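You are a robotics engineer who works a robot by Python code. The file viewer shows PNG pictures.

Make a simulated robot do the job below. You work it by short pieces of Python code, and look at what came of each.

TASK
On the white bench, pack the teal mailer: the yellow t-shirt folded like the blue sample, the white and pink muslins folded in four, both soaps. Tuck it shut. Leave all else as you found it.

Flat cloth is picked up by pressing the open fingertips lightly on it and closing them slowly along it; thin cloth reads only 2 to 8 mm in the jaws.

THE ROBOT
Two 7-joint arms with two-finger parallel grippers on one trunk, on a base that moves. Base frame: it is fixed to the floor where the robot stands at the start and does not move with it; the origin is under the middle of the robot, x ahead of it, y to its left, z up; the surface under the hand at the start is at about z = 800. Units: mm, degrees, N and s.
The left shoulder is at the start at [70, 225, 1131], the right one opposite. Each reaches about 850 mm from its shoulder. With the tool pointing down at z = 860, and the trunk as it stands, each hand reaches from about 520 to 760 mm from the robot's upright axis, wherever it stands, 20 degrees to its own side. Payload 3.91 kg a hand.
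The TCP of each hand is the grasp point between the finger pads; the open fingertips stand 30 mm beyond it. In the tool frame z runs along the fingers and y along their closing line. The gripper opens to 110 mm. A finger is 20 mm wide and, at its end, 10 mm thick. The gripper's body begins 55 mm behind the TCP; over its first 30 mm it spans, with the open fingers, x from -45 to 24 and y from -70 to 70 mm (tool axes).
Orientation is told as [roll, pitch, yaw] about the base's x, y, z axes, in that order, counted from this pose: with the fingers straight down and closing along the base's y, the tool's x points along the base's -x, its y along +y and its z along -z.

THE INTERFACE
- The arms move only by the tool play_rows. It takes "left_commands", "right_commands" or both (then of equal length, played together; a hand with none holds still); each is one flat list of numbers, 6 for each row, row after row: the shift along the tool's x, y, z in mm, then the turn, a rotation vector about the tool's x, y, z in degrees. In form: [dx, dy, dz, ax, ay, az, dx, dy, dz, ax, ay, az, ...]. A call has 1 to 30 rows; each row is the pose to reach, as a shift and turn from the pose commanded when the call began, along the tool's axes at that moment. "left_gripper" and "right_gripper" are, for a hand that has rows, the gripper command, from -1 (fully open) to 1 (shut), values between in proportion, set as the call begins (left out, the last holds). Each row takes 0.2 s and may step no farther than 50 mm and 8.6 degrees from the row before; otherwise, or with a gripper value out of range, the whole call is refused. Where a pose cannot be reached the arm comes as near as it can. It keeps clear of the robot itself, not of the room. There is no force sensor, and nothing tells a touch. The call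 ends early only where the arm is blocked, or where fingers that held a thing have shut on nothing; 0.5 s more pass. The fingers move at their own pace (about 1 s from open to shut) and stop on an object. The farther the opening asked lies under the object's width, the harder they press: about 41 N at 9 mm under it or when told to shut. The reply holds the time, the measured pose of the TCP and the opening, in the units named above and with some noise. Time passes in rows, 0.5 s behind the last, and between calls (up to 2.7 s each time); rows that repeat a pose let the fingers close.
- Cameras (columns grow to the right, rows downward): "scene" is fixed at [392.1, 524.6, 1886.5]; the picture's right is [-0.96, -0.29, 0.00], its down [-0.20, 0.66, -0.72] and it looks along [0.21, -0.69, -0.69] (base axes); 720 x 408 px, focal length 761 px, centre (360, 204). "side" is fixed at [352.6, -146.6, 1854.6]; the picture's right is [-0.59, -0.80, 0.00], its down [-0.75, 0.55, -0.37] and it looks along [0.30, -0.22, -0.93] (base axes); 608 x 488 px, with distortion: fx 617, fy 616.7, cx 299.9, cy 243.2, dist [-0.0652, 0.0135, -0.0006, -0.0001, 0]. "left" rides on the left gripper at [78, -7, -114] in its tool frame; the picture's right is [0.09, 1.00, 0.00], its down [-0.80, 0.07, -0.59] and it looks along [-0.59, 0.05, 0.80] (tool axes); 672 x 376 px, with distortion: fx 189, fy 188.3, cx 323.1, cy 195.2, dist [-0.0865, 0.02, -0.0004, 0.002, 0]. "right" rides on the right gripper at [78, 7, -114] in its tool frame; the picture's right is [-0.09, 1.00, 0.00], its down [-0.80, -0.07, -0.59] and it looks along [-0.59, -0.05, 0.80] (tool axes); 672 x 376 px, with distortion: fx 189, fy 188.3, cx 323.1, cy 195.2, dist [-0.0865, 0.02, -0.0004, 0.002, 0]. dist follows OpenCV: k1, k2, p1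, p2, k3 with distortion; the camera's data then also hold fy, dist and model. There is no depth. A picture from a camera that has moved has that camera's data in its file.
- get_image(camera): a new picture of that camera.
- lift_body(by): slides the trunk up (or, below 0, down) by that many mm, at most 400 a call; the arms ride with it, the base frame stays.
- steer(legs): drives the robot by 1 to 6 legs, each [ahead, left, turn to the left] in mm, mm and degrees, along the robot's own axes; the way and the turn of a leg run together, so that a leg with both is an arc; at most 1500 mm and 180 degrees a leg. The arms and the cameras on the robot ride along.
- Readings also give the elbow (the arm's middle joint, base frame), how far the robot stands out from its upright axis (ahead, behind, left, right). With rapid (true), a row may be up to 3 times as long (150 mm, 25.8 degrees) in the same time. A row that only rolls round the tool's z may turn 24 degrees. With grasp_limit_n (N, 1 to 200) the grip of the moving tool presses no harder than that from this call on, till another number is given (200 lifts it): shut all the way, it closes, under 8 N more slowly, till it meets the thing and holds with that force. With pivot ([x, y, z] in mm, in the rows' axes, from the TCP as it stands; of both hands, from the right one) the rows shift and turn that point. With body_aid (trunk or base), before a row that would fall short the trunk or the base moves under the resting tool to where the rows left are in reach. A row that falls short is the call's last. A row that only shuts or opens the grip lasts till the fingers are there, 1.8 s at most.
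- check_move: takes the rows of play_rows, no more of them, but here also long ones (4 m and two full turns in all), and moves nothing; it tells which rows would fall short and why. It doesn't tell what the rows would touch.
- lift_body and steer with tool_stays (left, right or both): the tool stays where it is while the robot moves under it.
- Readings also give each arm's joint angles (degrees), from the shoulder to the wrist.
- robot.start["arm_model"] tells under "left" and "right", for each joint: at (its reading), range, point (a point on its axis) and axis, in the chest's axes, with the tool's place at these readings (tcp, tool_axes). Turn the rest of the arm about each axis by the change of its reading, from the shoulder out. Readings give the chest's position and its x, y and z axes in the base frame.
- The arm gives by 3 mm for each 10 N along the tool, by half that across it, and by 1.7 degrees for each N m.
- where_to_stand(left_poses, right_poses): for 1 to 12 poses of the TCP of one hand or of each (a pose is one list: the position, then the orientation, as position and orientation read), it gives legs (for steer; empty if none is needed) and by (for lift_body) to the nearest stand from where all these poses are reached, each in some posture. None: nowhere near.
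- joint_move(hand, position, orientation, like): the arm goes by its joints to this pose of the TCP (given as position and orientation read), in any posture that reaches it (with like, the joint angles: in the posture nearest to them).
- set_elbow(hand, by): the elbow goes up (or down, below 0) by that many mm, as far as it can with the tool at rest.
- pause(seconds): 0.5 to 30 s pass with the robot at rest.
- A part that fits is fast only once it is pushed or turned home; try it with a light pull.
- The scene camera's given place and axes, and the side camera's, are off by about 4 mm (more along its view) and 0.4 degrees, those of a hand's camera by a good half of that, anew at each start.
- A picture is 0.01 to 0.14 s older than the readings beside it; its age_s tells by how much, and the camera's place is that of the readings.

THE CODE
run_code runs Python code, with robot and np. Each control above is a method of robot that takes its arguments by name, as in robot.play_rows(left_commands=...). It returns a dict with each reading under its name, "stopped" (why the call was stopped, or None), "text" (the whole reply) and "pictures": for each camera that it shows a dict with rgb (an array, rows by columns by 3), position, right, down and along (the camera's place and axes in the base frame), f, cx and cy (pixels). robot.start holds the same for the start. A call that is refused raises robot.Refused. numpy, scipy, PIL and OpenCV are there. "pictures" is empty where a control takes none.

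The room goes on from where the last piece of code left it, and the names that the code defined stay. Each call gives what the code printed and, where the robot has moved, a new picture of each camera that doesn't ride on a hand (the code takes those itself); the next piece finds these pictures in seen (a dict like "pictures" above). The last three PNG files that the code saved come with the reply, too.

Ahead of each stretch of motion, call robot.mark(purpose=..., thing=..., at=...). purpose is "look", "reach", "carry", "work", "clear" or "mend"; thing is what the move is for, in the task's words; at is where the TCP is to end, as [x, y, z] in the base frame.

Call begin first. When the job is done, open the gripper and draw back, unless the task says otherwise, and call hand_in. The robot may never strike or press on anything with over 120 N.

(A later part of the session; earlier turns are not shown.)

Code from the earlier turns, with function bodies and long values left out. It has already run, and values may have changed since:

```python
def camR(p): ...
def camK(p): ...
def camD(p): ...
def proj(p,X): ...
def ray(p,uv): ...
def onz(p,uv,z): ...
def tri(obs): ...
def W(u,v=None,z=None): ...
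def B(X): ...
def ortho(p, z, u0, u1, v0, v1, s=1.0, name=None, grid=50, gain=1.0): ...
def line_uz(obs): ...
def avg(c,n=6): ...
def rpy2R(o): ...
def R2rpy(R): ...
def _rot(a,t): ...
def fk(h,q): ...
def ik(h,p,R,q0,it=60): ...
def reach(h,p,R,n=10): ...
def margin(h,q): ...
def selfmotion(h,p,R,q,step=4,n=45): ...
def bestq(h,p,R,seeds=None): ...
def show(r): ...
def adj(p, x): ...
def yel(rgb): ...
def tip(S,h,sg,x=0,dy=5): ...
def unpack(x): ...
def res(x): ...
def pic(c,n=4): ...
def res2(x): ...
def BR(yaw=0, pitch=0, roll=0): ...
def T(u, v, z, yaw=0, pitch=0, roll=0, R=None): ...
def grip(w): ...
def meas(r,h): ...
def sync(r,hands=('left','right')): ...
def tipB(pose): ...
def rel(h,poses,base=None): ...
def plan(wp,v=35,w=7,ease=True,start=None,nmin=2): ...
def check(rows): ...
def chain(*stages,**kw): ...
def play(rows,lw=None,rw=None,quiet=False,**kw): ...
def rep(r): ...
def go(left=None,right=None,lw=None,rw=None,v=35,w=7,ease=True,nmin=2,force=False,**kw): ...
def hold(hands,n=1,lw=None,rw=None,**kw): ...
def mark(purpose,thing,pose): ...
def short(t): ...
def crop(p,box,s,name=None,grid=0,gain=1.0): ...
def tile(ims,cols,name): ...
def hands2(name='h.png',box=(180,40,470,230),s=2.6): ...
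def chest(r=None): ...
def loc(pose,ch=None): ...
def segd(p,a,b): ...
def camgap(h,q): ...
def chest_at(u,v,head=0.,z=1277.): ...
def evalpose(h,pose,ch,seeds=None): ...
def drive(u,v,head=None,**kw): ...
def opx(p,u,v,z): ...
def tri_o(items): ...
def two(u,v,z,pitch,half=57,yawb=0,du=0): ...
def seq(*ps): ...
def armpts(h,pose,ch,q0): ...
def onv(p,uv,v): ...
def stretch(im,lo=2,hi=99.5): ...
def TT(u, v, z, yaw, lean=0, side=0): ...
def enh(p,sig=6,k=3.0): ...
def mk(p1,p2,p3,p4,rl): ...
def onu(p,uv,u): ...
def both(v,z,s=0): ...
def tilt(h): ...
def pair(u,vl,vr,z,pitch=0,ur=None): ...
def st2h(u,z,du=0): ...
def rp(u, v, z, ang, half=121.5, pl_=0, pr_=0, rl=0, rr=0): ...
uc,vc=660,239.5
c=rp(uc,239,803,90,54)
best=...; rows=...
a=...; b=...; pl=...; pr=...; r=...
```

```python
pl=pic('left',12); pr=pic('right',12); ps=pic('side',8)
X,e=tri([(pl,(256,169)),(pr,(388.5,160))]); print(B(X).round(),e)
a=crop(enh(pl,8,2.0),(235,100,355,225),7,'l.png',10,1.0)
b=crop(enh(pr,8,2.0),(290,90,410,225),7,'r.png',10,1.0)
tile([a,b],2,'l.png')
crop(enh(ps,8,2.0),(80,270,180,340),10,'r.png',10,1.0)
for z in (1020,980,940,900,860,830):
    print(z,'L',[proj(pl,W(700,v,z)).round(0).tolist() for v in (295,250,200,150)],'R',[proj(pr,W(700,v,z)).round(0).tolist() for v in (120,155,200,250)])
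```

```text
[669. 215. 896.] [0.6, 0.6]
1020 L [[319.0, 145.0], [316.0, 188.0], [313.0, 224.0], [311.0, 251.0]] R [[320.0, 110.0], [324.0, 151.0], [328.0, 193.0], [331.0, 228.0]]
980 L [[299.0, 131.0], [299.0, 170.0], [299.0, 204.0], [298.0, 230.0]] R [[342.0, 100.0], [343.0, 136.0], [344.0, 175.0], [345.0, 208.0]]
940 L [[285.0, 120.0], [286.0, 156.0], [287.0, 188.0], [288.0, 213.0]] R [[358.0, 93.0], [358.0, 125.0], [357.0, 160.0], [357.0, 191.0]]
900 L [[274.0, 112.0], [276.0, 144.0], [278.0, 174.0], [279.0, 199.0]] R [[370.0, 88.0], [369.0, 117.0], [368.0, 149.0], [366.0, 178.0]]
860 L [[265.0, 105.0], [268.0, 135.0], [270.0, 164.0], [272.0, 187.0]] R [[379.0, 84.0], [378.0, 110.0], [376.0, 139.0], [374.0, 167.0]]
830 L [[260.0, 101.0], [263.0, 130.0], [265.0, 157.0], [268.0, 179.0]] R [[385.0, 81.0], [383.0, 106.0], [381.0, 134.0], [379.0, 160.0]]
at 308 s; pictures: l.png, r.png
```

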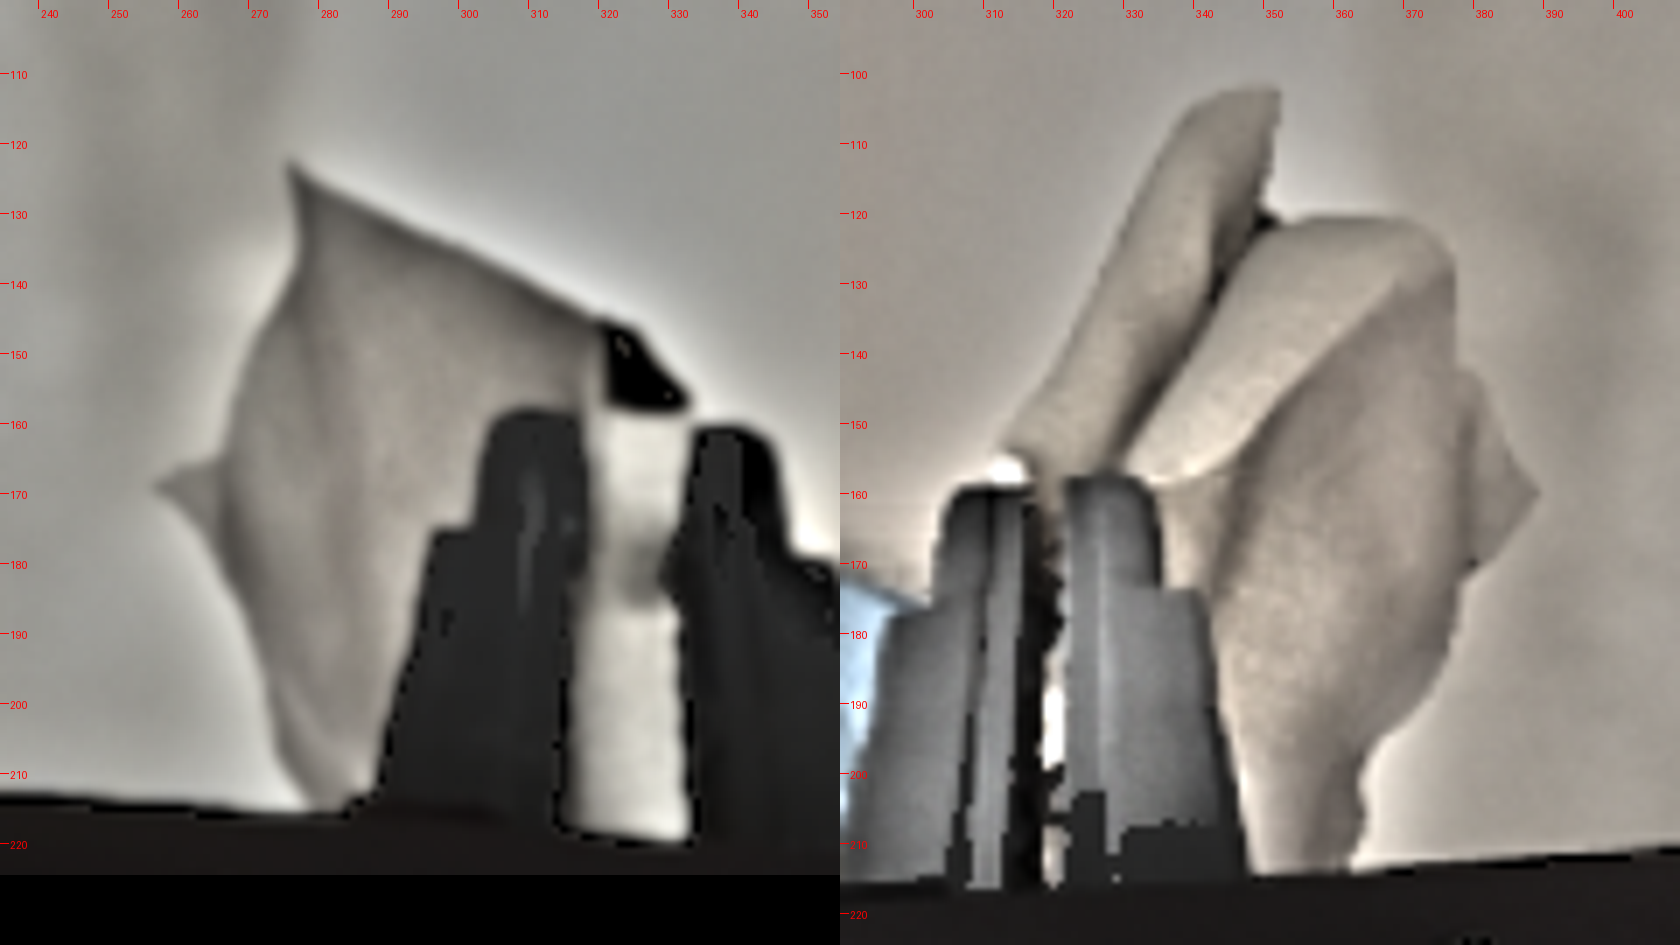

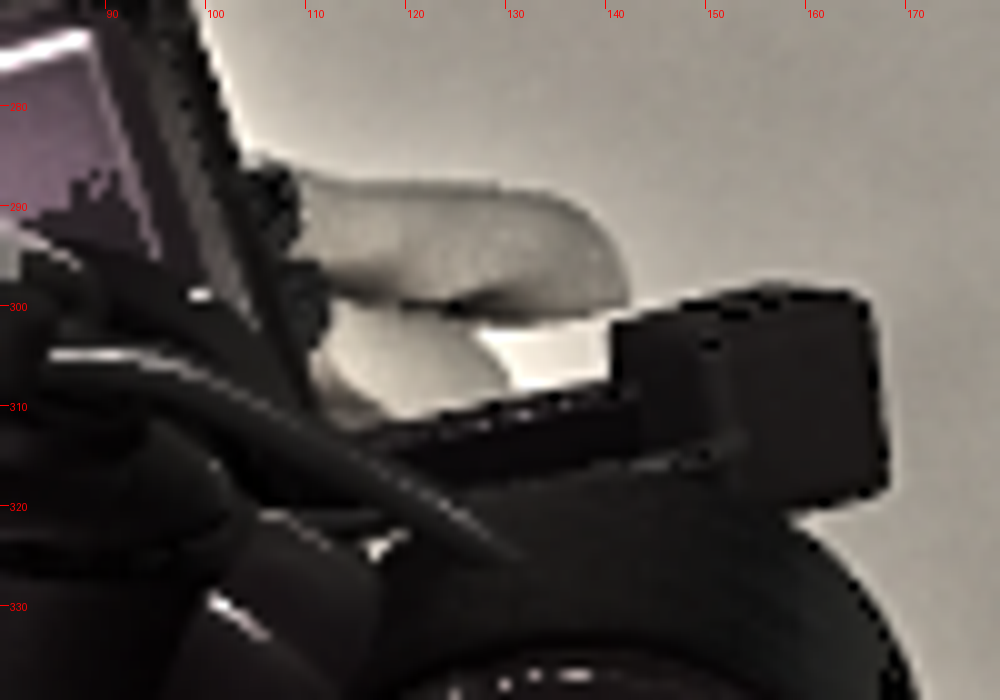

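```python
mark('mend','white muslin',two(538,340,816,0,half=54.3)['right'])
r=robot.lift_body(by=-60); sync(r)
ps_=[two(695,265,948,22,half=54.3),two(685,305,930,16,half=54.3),two(665,328,902,12,half=54.3),two(595,338,850,6,half=54.3),two(535,340,816,0,half=54.3)]
rows=plan(seq(*ps_),v=[28,24,16,24,22]); t=check(rows); print(len(rows['left']),t)
if 'every row' in t:
    r=play(rows)
    pl=pic('left',8); pr=pic('right',8); ps=pic('side',6)
    a=ortho(enh(pl,8,2.5),802,480,760,300,460,3,None,20,1.0)
    b=ortho(enh(pr,8,2.0),802,480,760,100,360,3,None,20,1.0)
    tile([a,b],2,'l.png')
    ortho(enh(ps,8,2.0),802,480,760,100,420,3,'r.png',20,1.0)
```

```text
15 right hand would fall short: row 7, 8, 9, 10, 11, 12, 13, 14, 15 (row 7: the arm would meet the robot's body; short by 7.0 mm and 1.0 degrees; the last pose is in reach with the trunk moved by 100.0 mm; with body_aid the robot looks for a place from which the rows are in reach)
at 310 s; pictures: scene, side
```

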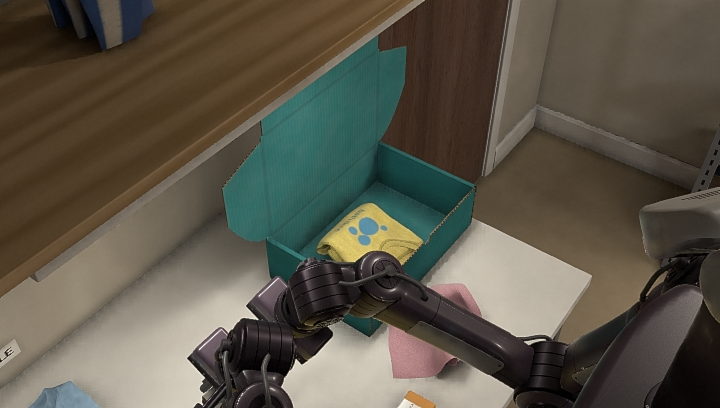

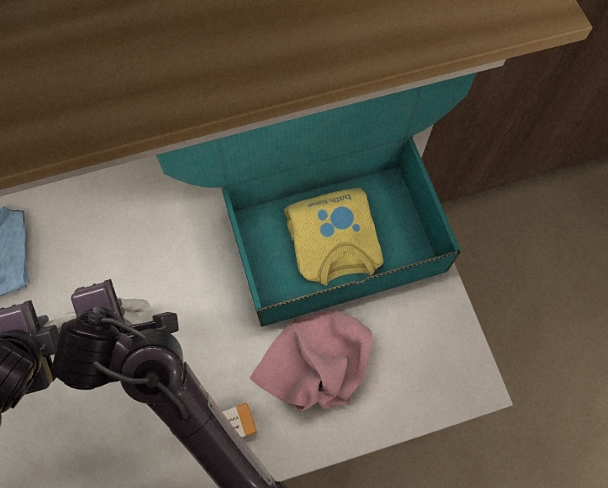

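```python
for ve in (300,280,265,250):
    ps_=[two(705,ve-45,948,24,half=54.3),two(698,ve-22,930,20,half=54.3),two(680,ve-8,902,17,half=54.3),two(612,ve-1,850,12,half=54.3),two(552,ve,816,8,half=54.3)]
    rows=plan(seq(*ps_),v=[28,24,16,24,22]); t=check(rows); print(ve,len(rows['left']),short(t))
    if 'every row' in t: break
if 'every row' in t:
    mark('mend','white muslin',rows['right'][-1])
    r=play(rows)
    pl=pic('left',8); pr=pic('right',8); ps=pic('side',6)
    a=ortho(enh(pl,8,2.5),802,500,780,240,400,3,None,20,1.0)
    b=ortho(enh(pr,8,2.0),802,500,780,60,320,3,None,20,1.0)
    tile([a,b],2,'l.png')
    ortho(enh(ps,8,2.0),802,500,780,60,400,3,'r.png',20,1.0)
```

```text
300 13 every row is in reach
t 313.3 base [177.6, 170.7, -19.3] chest z 1274.8
  left tip [551.9 354.4 814.7] err [-0.1  0.1 -1.3] ang 0.4 w 12.2 q [-3, -2, -7, 106, -32, -96, -51] el [183. 434. 975.]
  right tip [551.6 246.7 816.6] err [-0.4  1.   0.6] ang 0.2 w 2.7 q [10, -5, -30, 91, -36, -96, -24] el [246.  32. 984.]
at 313 s; pictures: scene, side, l.png, r.png
```

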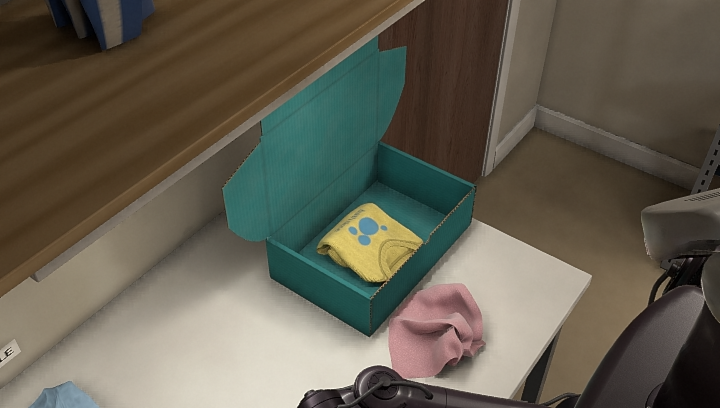

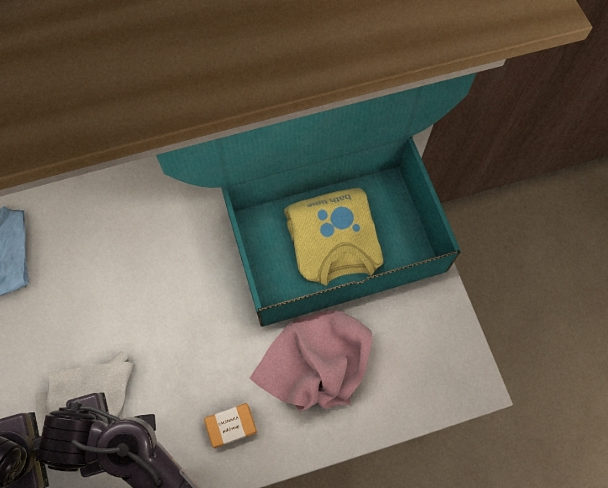

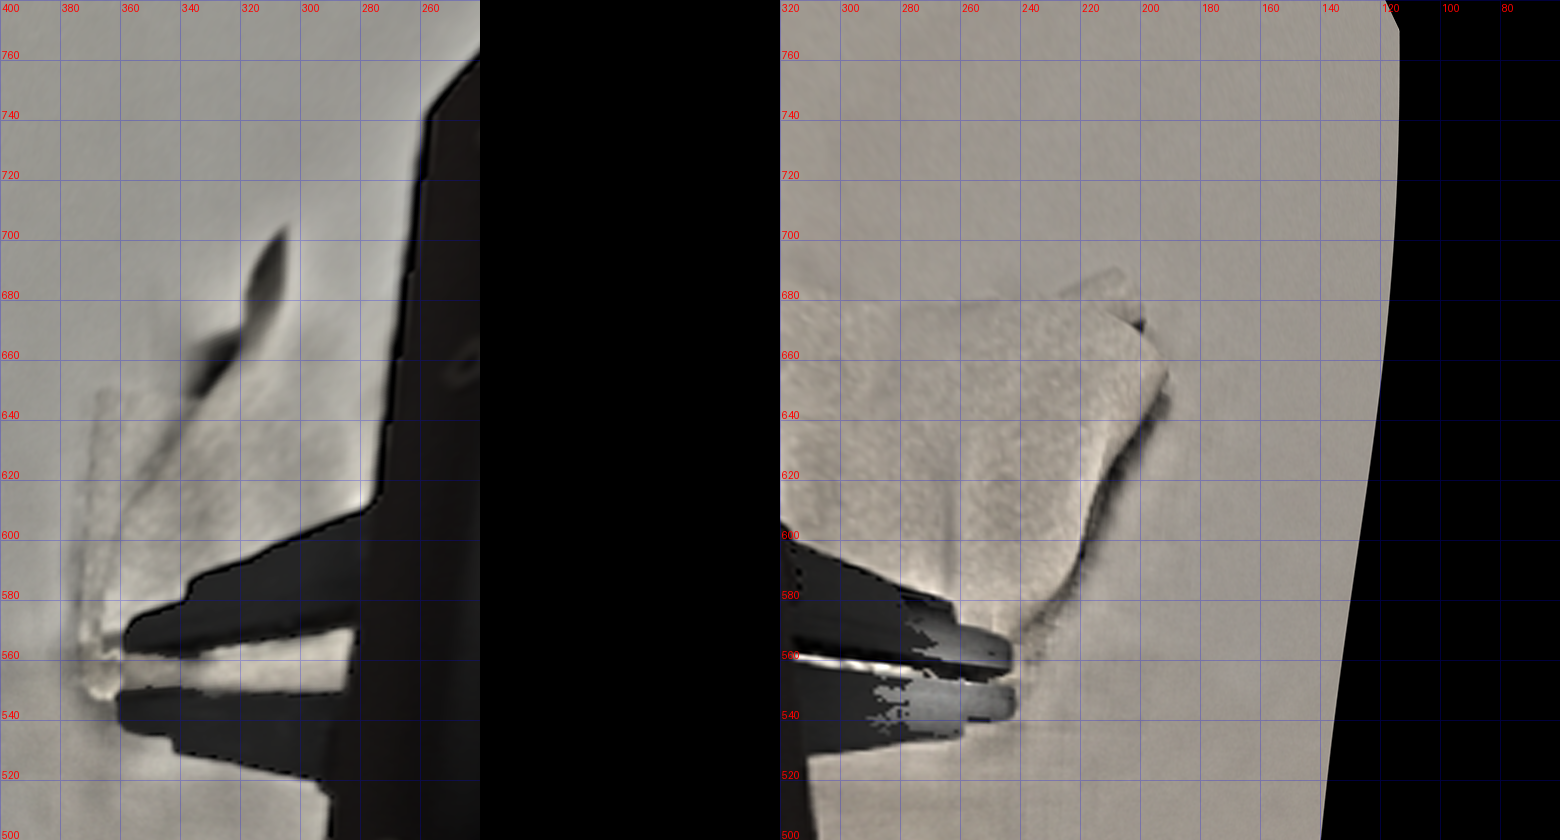

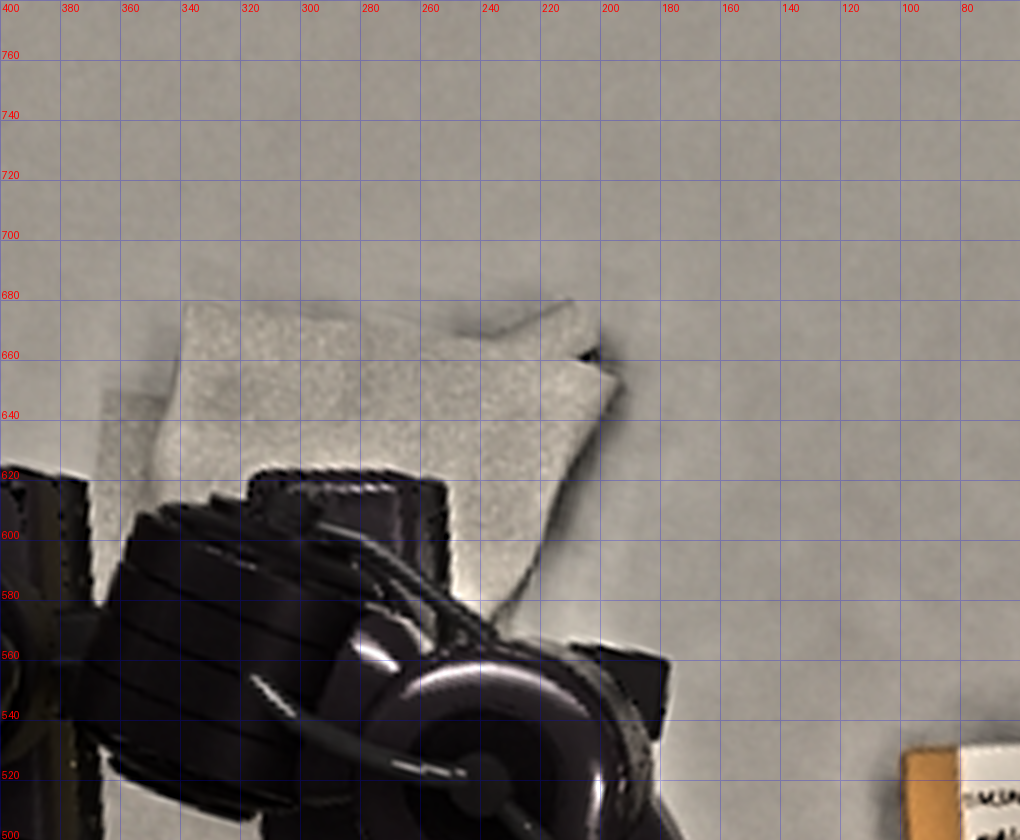

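```python
sh=two(552,205,814,8,half=54.3)
rows=plan(seq(sh),v=26); t=check(rows); print(len(rows['left']),t)
Rp=[T(550,150,835,yaw=90,pitch=8),T(560,140,872,yaw=98,pitch=10),T(630,150,880,yaw=135,pitch=10),T(668,195,868,yaw=172,pitch=5)]
allr=chain(seq(sh),{'right':Rp},v=30,w=8); print(check(allr))
allr=chain(seq(sh),{'right':Rp+[T(665,212,798,yaw=180)]},v=30,w=8); print(check(allr))
```

```text
6 every row is in reach
every row is in reach
right hand would fall short: row 20, 21, 22 (row 20: the arm would meet the robot's body; short by 11.0 mm and 2.0 degrees; another posture of the arm reaches the last pose; with body_aid the robot looks for a place from which the rows are in reach)
at 313 s; pictures: scene, side
```

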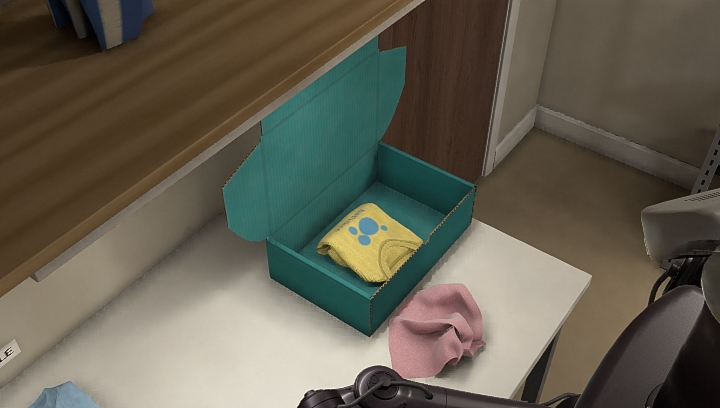

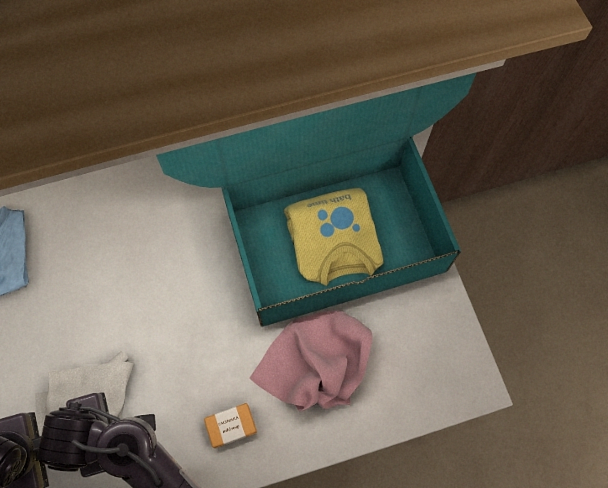

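```python
for (uu,vv) in ((535,192),(530,185)):
    sh=two(uu,vv,814,10,half=54.3); du,dv=uu-552,vv-205
    Rp=[T(uu-2,vv-55,835,yaw=90,pitch=10),T(uu+10,vv-62,872,yaw=98,pitch=12),T(630+du,150+dv,880,yaw=135,pitch=10),T(668+du,195+dv,868,yaw=172,pitch=5)]
    Lp=[T(uu,vv+54.3,814,yaw=-90,pitch=p,roll=-q) for p,q in ((10,0),(14,4),(20,10),(22,12),(22,12))]
    allr=chain(seq(sh),{'right':Rp+[T(665+du,212+dv,798,yaw=180)],'left':Lp},v=30,w=8); print(uu,vv,len(allr['left']),check(allr))
```

```text
535 192 23 right hand would fall short: row 22, 23 (row 22: the arm would meet the robot's body; short by 21.0 mm and 2.0 degrees; another posture of the arm reaches the last pose; with body_aid the robot looks for a place from which the rows are in reach)
530 185 23 right hand would fall short: row 22, 23 (row 22: the arm would meet the robot's body; short by 10.0 mm and 1.0 degrees; another posture of the arm reaches the last pose; with body_aid the robot looks for a place from which the rows are in reach)
at 313 s; pictures: scene, side
```

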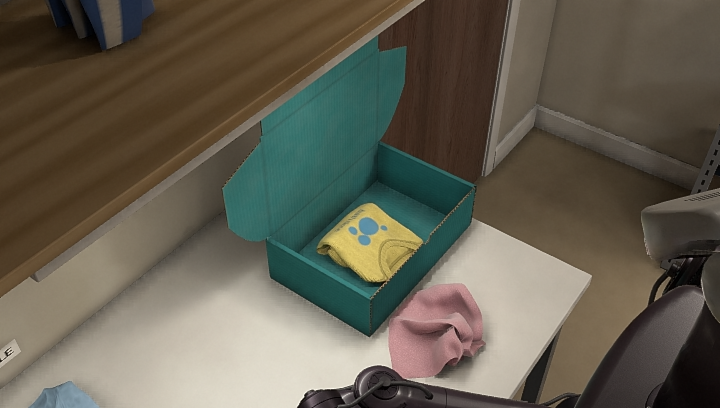

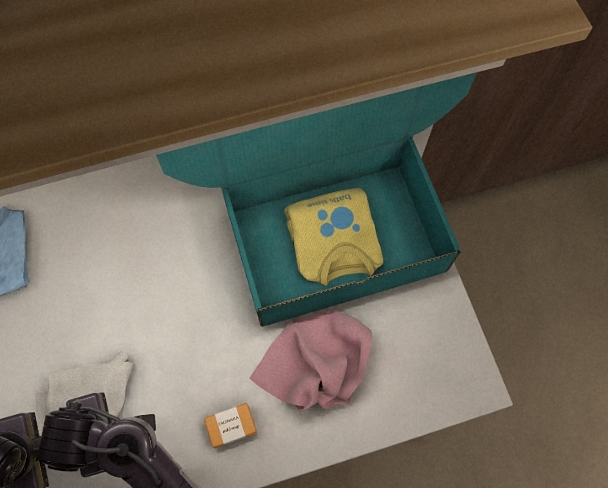

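```python
uu,vv=545,200
sh=two(uu,vv,814,8,half=54.3); du,dv=uu-552,vv-205
Rp=[T(uu-6,vv-55,835,yaw=90,pitch=10),T(uu+5,vv-62,874,yaw=98,pitch=12),T(630+du,150+dv,880,yaw=135,pitch=10),T(668+du,205+dv,866,yaw=176,pitch=4)]
Lp=[T(uu-6,vv+55,835,yaw=-90,pitch=10),T(uu,vv+70,878,yaw=-98,pitch=12),T(uu+30,vv+150,880,yaw=-135,pitch=10),T(uu+70,vv+175,872,yaw=-170,pitch=6)]
allr=chain(seq(sh),{'right':Rp+[T(665+du,212+dv,798,yaw=180)],'left':Lp+[Lp[-1]]},v=30,w=8); print(uu,vv,len(allr['left']),check(allr))
allr=chain(seq(sh),{'right':Rp+[T(665+du,212+dv,798,yaw=180),T(640,100,900,yaw=135,pitch=10),T(640,100,900,yaw=135,pitch=10)],'left':Lp+[Lp[-1],Lp[-1],T(628,245,798,yaw=-180)]},v=45,w=8); print(uu,vv,len(allr['left']),check(allr))
```

```text
545 200 24 right hand would fall short: row 22, 23, 24 (row 22: the arm would meet the robot's body; short by 12.0 mm and 1.0 degrees; another posture of the arm reaches the last pose; with body_aid the robot looks for a place from which the rows are in reach)
545 200 38 left hand would fall short: row 30 (row 30: the arm would meet the robot's body; short by 14.0 mm and 1.0 degrees; another posture of the arm reaches the last pose; with body_aid the robot looks for a place from which the rows are in reach)
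right hand would fall short: row 18, 19, 20, 21 (row 18: the arm would meet the robot's body; short by 34.0 mm and 4.0 degrees; another posture of the arm reaches the last pose; with body_aid the robot looks for a place from which the rows are in reach)
at 313 s; pictures: scene, side
```

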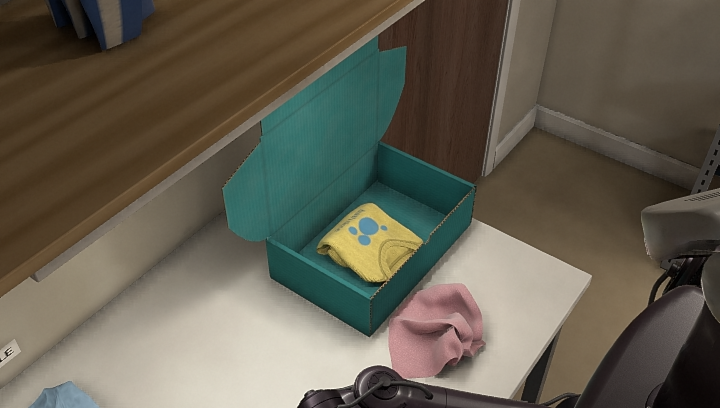

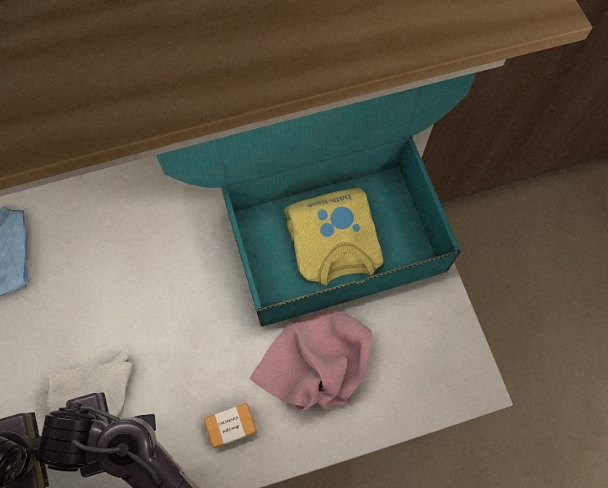

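```python
mark('mend','white muslin',sh['right'])
r=go(left=[sh['left']],right=[sh['right']],v=26,quiet=True)
mark('clear','white muslin',two(uu,vv,880,8,half=54.3)['right'])
r=hold(['left','right'],2,lw=34,rw=34,grasp_limit_n=200,quiet=True)
r=robot.lift_body(by=66); sync(r); rep(r)
pl=pic('left',8); pr=pic('right',8); ps=pic('side',8)
a=ortho(enh(pl,8,2.5),802,490,730,140,320,3.5,None,20,1.0)
b=ortho(enh(pr,8,2.0),802,490,730,60,280,3.5,None,20,1.0)
tile([a,b],2,'l.png')
ortho(enh(ps,8,2.0),802,490,730,60,320,3.5,'r.png',20,1.0)
Rp=[T(630+du,150+dv,884,yaw=135,pitch=10),T(668+du,205+dv,866,yaw=176,pitch=4)]
Lp=[T(uu+30,vv+150,884,yaw=-135,pitch=10),T(uu+70,vv+175,872,yaw=-170,pitch=6)]
allr=plan({'right':Rp+[T(665+du,212+dv,798,yaw=180),T(640,100,900,yaw=135,pitch=10),T(640,100,900,yaw=135,pitch=10)],'left':Lp+[Lp[-1],Lp[-1],T(628,245,798,yaw=-180)]},v=45,w=8); print(len(allr['left']),check(allr))
```

```text
t 317.7 base [177.6, 170.7, -19.3] chest z 1341.3
  left tip [544.7 254.3 878.1] err [0. 0. 0.] ang 0.0 w 34.2 q [3, 0, -26, 99, -28, -96, -37] el [ 214.  436. 1043.]
  right tip [545.1 146.  879.6] err [0. 0. 0.] ang 0.0 w 33.7 q [0, -2, -15, 102, -38, -97, -37] el [ 197.   13. 1042.]
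33 every row is in reach
at 318 s; pictures: scene, side, l.png, r.png
```

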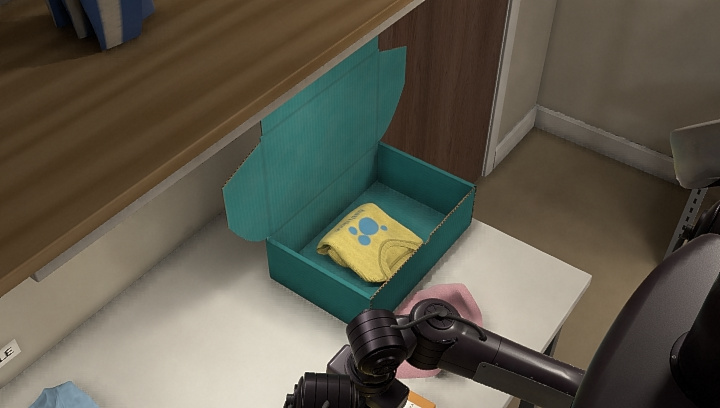

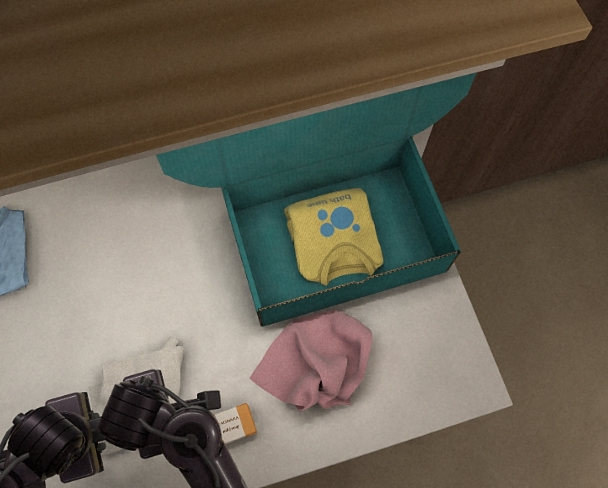

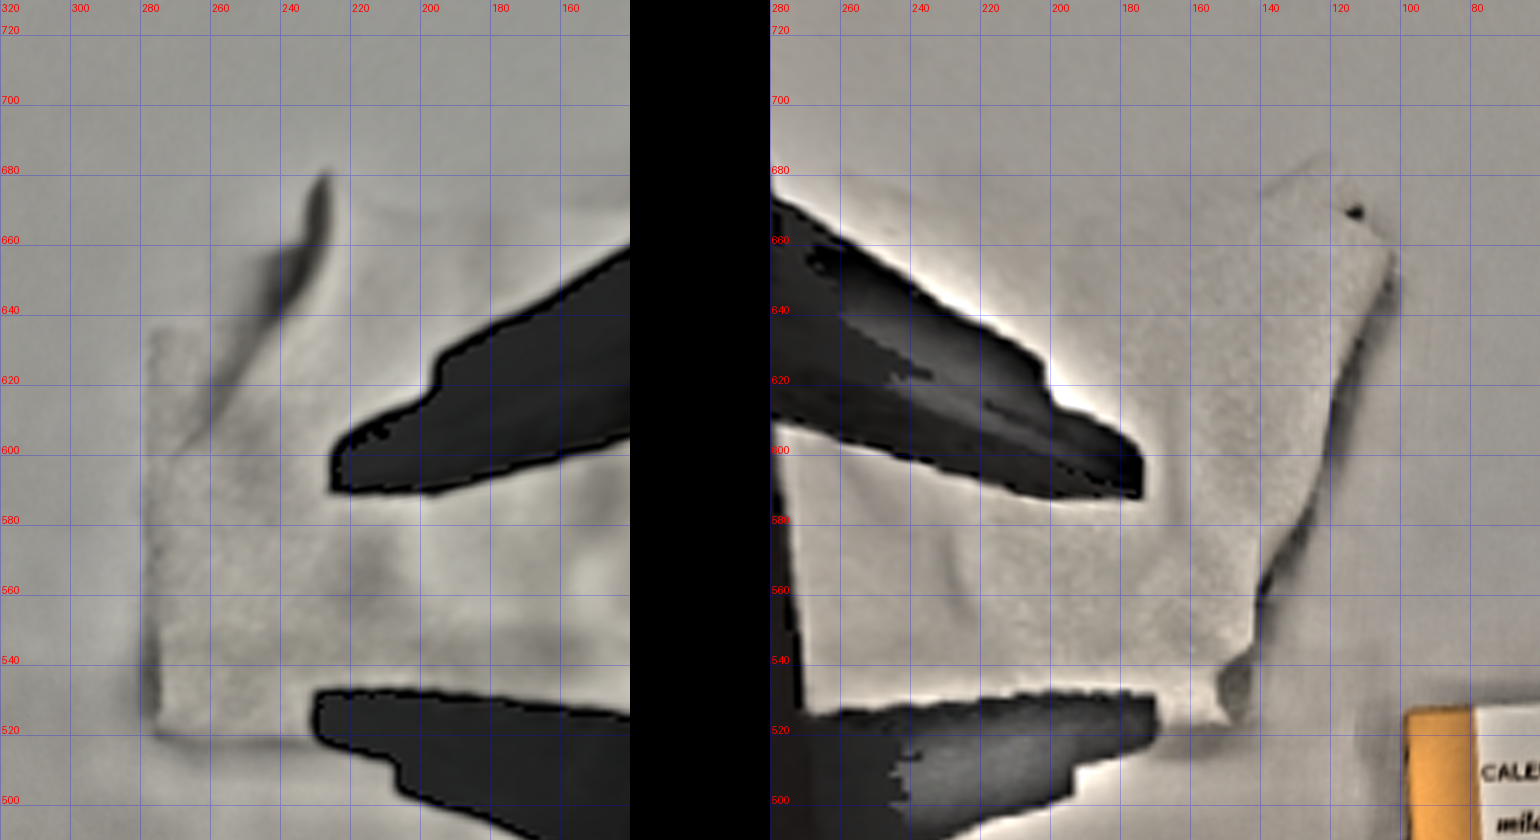

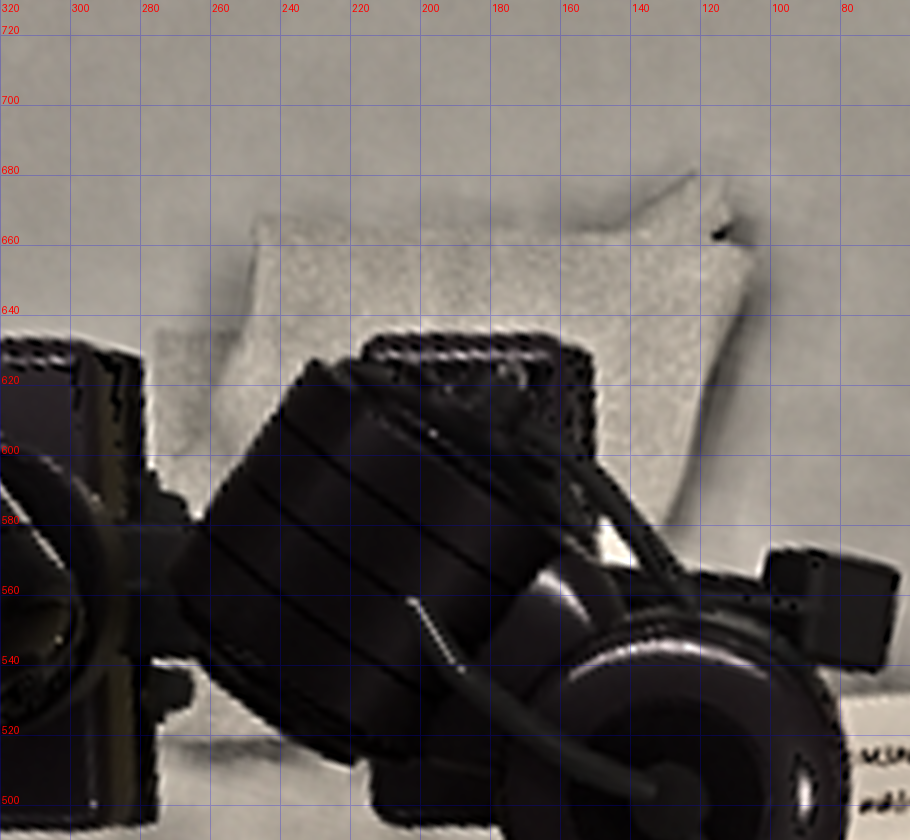

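```python
Rp=[T(620,150,884,yaw=135,pitch=10),T(655,212,862,yaw=180,pitch=3)]
Lp=[T(575,345,884,yaw=-135,pitch=10),T(620,385,866,yaw=-176,pitch=4)]
mark('mend','white muslin',Rp[-1])
r=go(left=Lp,right=Rp,v=32,w=8)
pl2=pic('left',10); pr2=pic('right',10)
a=ortho(enh(pl2,8,2.0),802,560,720,120,300,4,None,20,1.0)
b=ortho(enh(pr2,8,2.0),802,560,720,90,300,4,None,20,1.0)
tile([a,b],2,'l.png')
crop(enh(pr2,8,1.5),(250,90,440,200),7,'r.png',20,1.0)
```

```text
t 320.8 base [177.6, 170.7, -19.3] chest z 1341.3
  left tip [619.9 386.1 866.1] err [-0.1  1.1  0.1] ang 0.2 w 34.2 q [16, -6, 8, 82, -69, -98, -114] el [ 282.  419. 1060.]
  right tip [654.3 212.7 863. ] err [-0.7  0.7  1. ] ang 0.5 w 33.7 q [35, -6, -21, 56, -66, -84, -93] el [ 367.   37. 1109.]
at 321 s; pictures: scene, side, l.png, r.png
```

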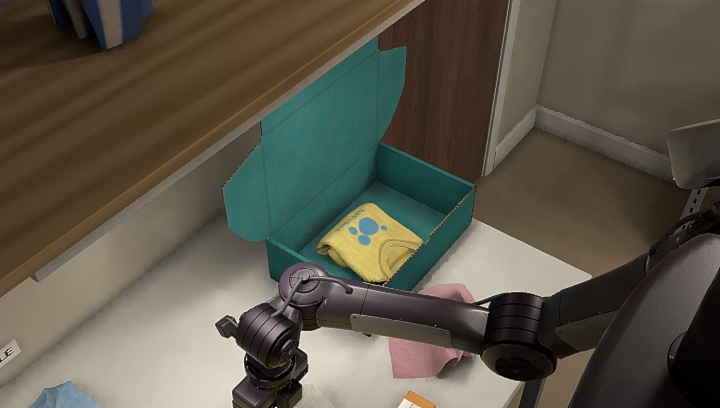

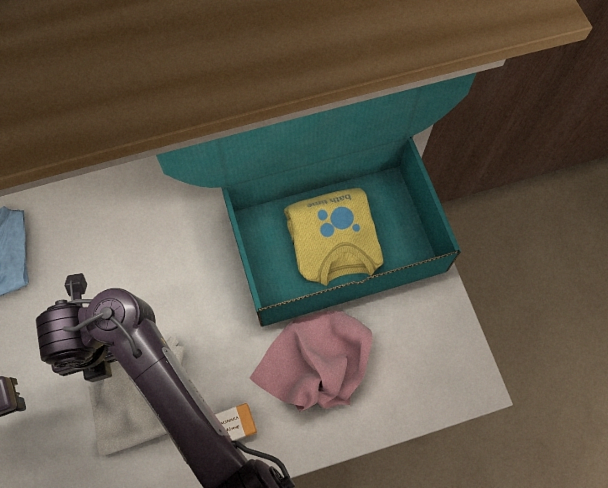

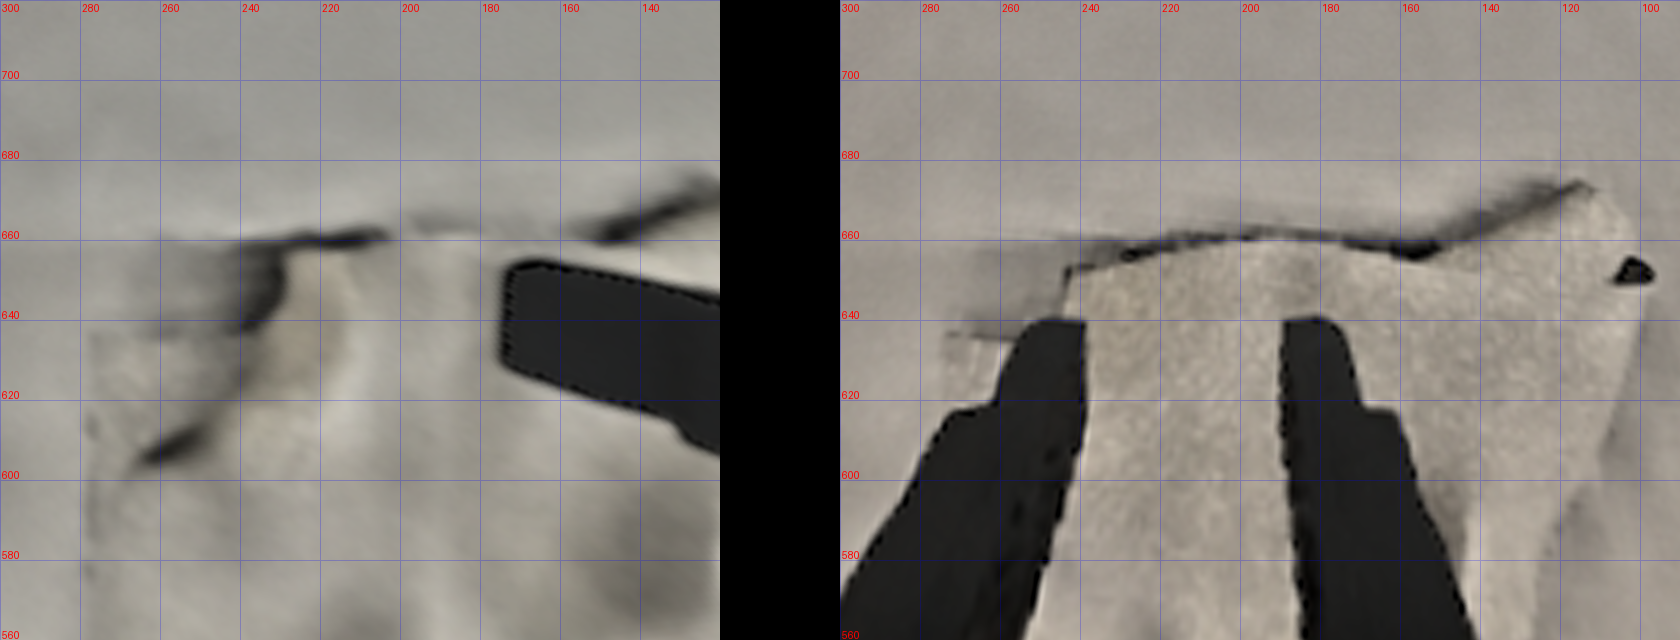

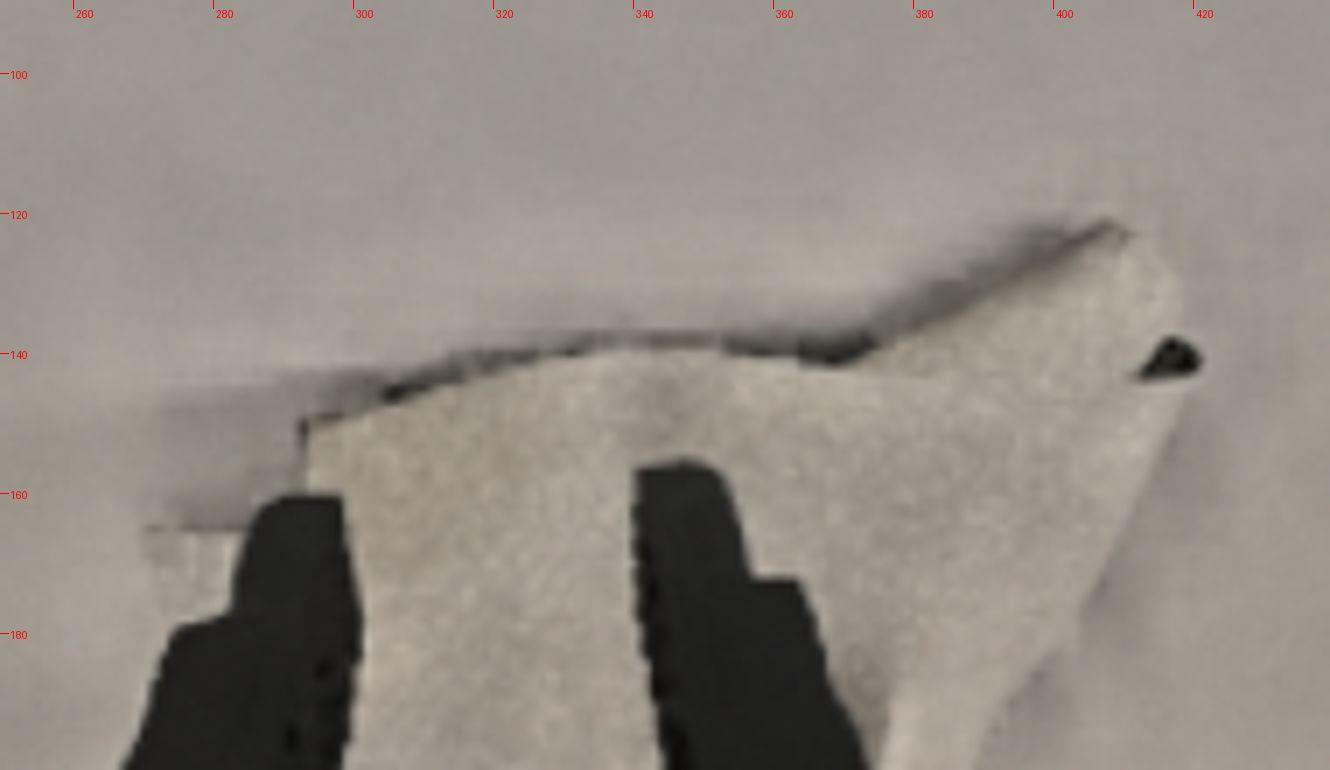

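```python
Rp=[T(649,219,825,yaw=180),T(649,219,807,yaw=180),T(649,219,797.5,yaw=180)]
mark('reach','white muslin',Rp[-1])
r=go(right=Rp,v=[22,12,6]); print(tilt('right'))
pl=pic('left',8); pr=pic('right',8)
a=ortho(enh(pl,8,2.0),802,590,700,170,300,5,None,20,1.0)
b=ortho(enh(pr,8,2.0),802,590,700,150,290,5,None,20,1.0)
tile([a,b],2,'l.png')
```

```text
t 322.4 base [177.6, 170.7, -19.3] chest z 1341.5
  left tip [618.8 385.7 866.7] err [-1.2  0.7  0.7] ang 0.4 w 34.2 q [16, -6, 8, 82, -69, -97, -113] el [ 283.  421. 1060.]
  right tip [649.6 219.7 802.5] err [0.6 0.7 5. ] ang 0.4 w 33.7 q [39, -6, -32, 42, -53, -71, -100] el [ 382.   37. 1122.]
closing line [ 0. -1.] rises 0.20 deg; lean of fingers u 0.30 v -0.20
at 322 s; pictures: scene, side, l.png
```

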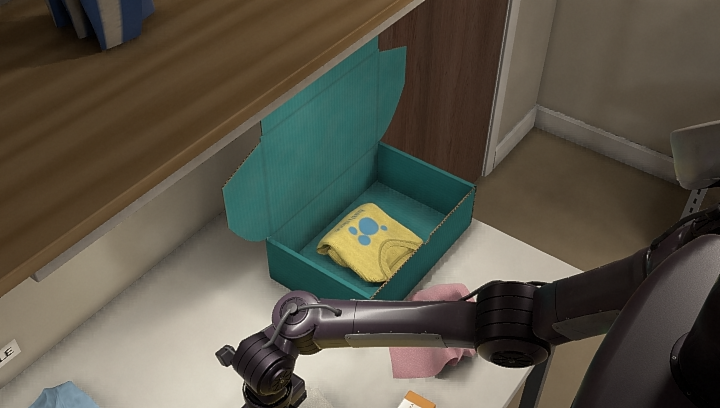

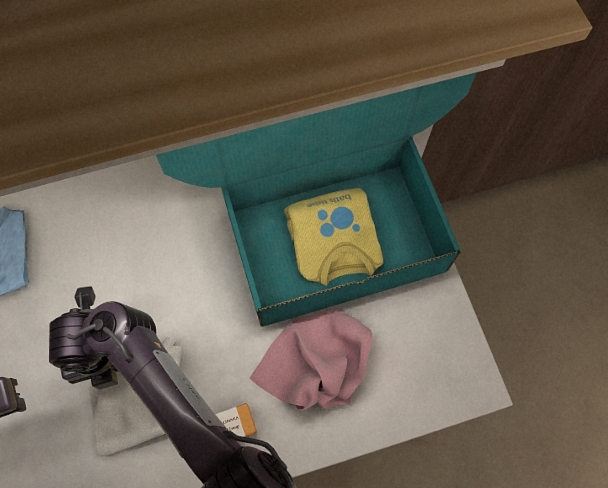

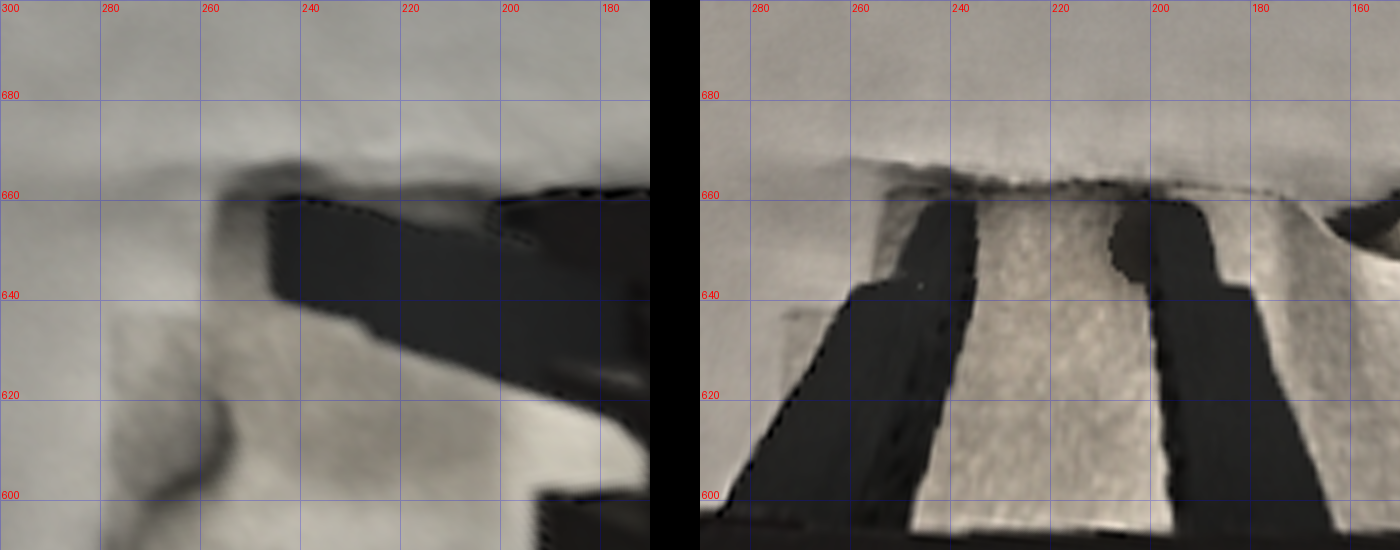

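```python
Rp=[T(650,221,808,yaw=180),T(651,229,808,yaw=180),T(651,230,798,yaw=180)]
mark('reach','white muslin',Rp[-1])
r=go(right=Rp,v=[10,8,6],quiet=True); print(tilt('right'),tipB(meas(r,'right')))
pr=pic('right',6); b0=ortho(enh(pr,8,2.0),802,590,700,150,290,5,None,20,1.0)
r=hold(['right'],6,rw=0,grasp_limit_n=7)
r=hold(['right'],3,rw=0,grasp_limit_n=22)
pl=pic('left',8); pr=pic('right',8)
a=ortho(enh(pl,8,2.0),802,590,700,170,300,5,None,20,1.0)
b=ortho(enh(pr,8,2.0),802,590,700,150,290,5,None,20,1.0)
tile([b0,a,b],3,'l.png')
```

```text
closing line [ 0. -1.] rises -0.00 deg; lean of fingers u 0.30 v 0.00 [651.89352771 231.11050976 802.30041123]
t 327.5 base [177.6, 170.7, -19.3] chest z 1341.3
  left tip [619.5 385.7 866.5] err [-0.5  0.7  0.5] ang 0.4 w 34.2 q [16, -6, 8, 82, -69, -98, -114] el [ 282.  419. 1060.]
  right tip [652.3 232.4 802.3] err [1.3 2.4 4.3] ang 0.4 w 0.0 q [40, -7, -33, 40, -52, -70, -100] el [ 385.   44. 1127.]
t 328.2 base [177.6, 170.7, -19.3] chest z 1341.3
  left tip [619.5 385.7 866.4] err [-0.5  0.7  0.4] ang 0.4 w 34.2 q [16, -6, 8, 82, -69, -98, -114] el [ 282.  419. 1060.]
  right tip [652.2 232.5 802.3] err [1.2 2.5 4.3] ang 0.4 w 0.0 q [40, -7, -33, 40, -52, -70, -100] el [ 385.   44. 1127.]
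at 328 s; pictures: scene, side
```

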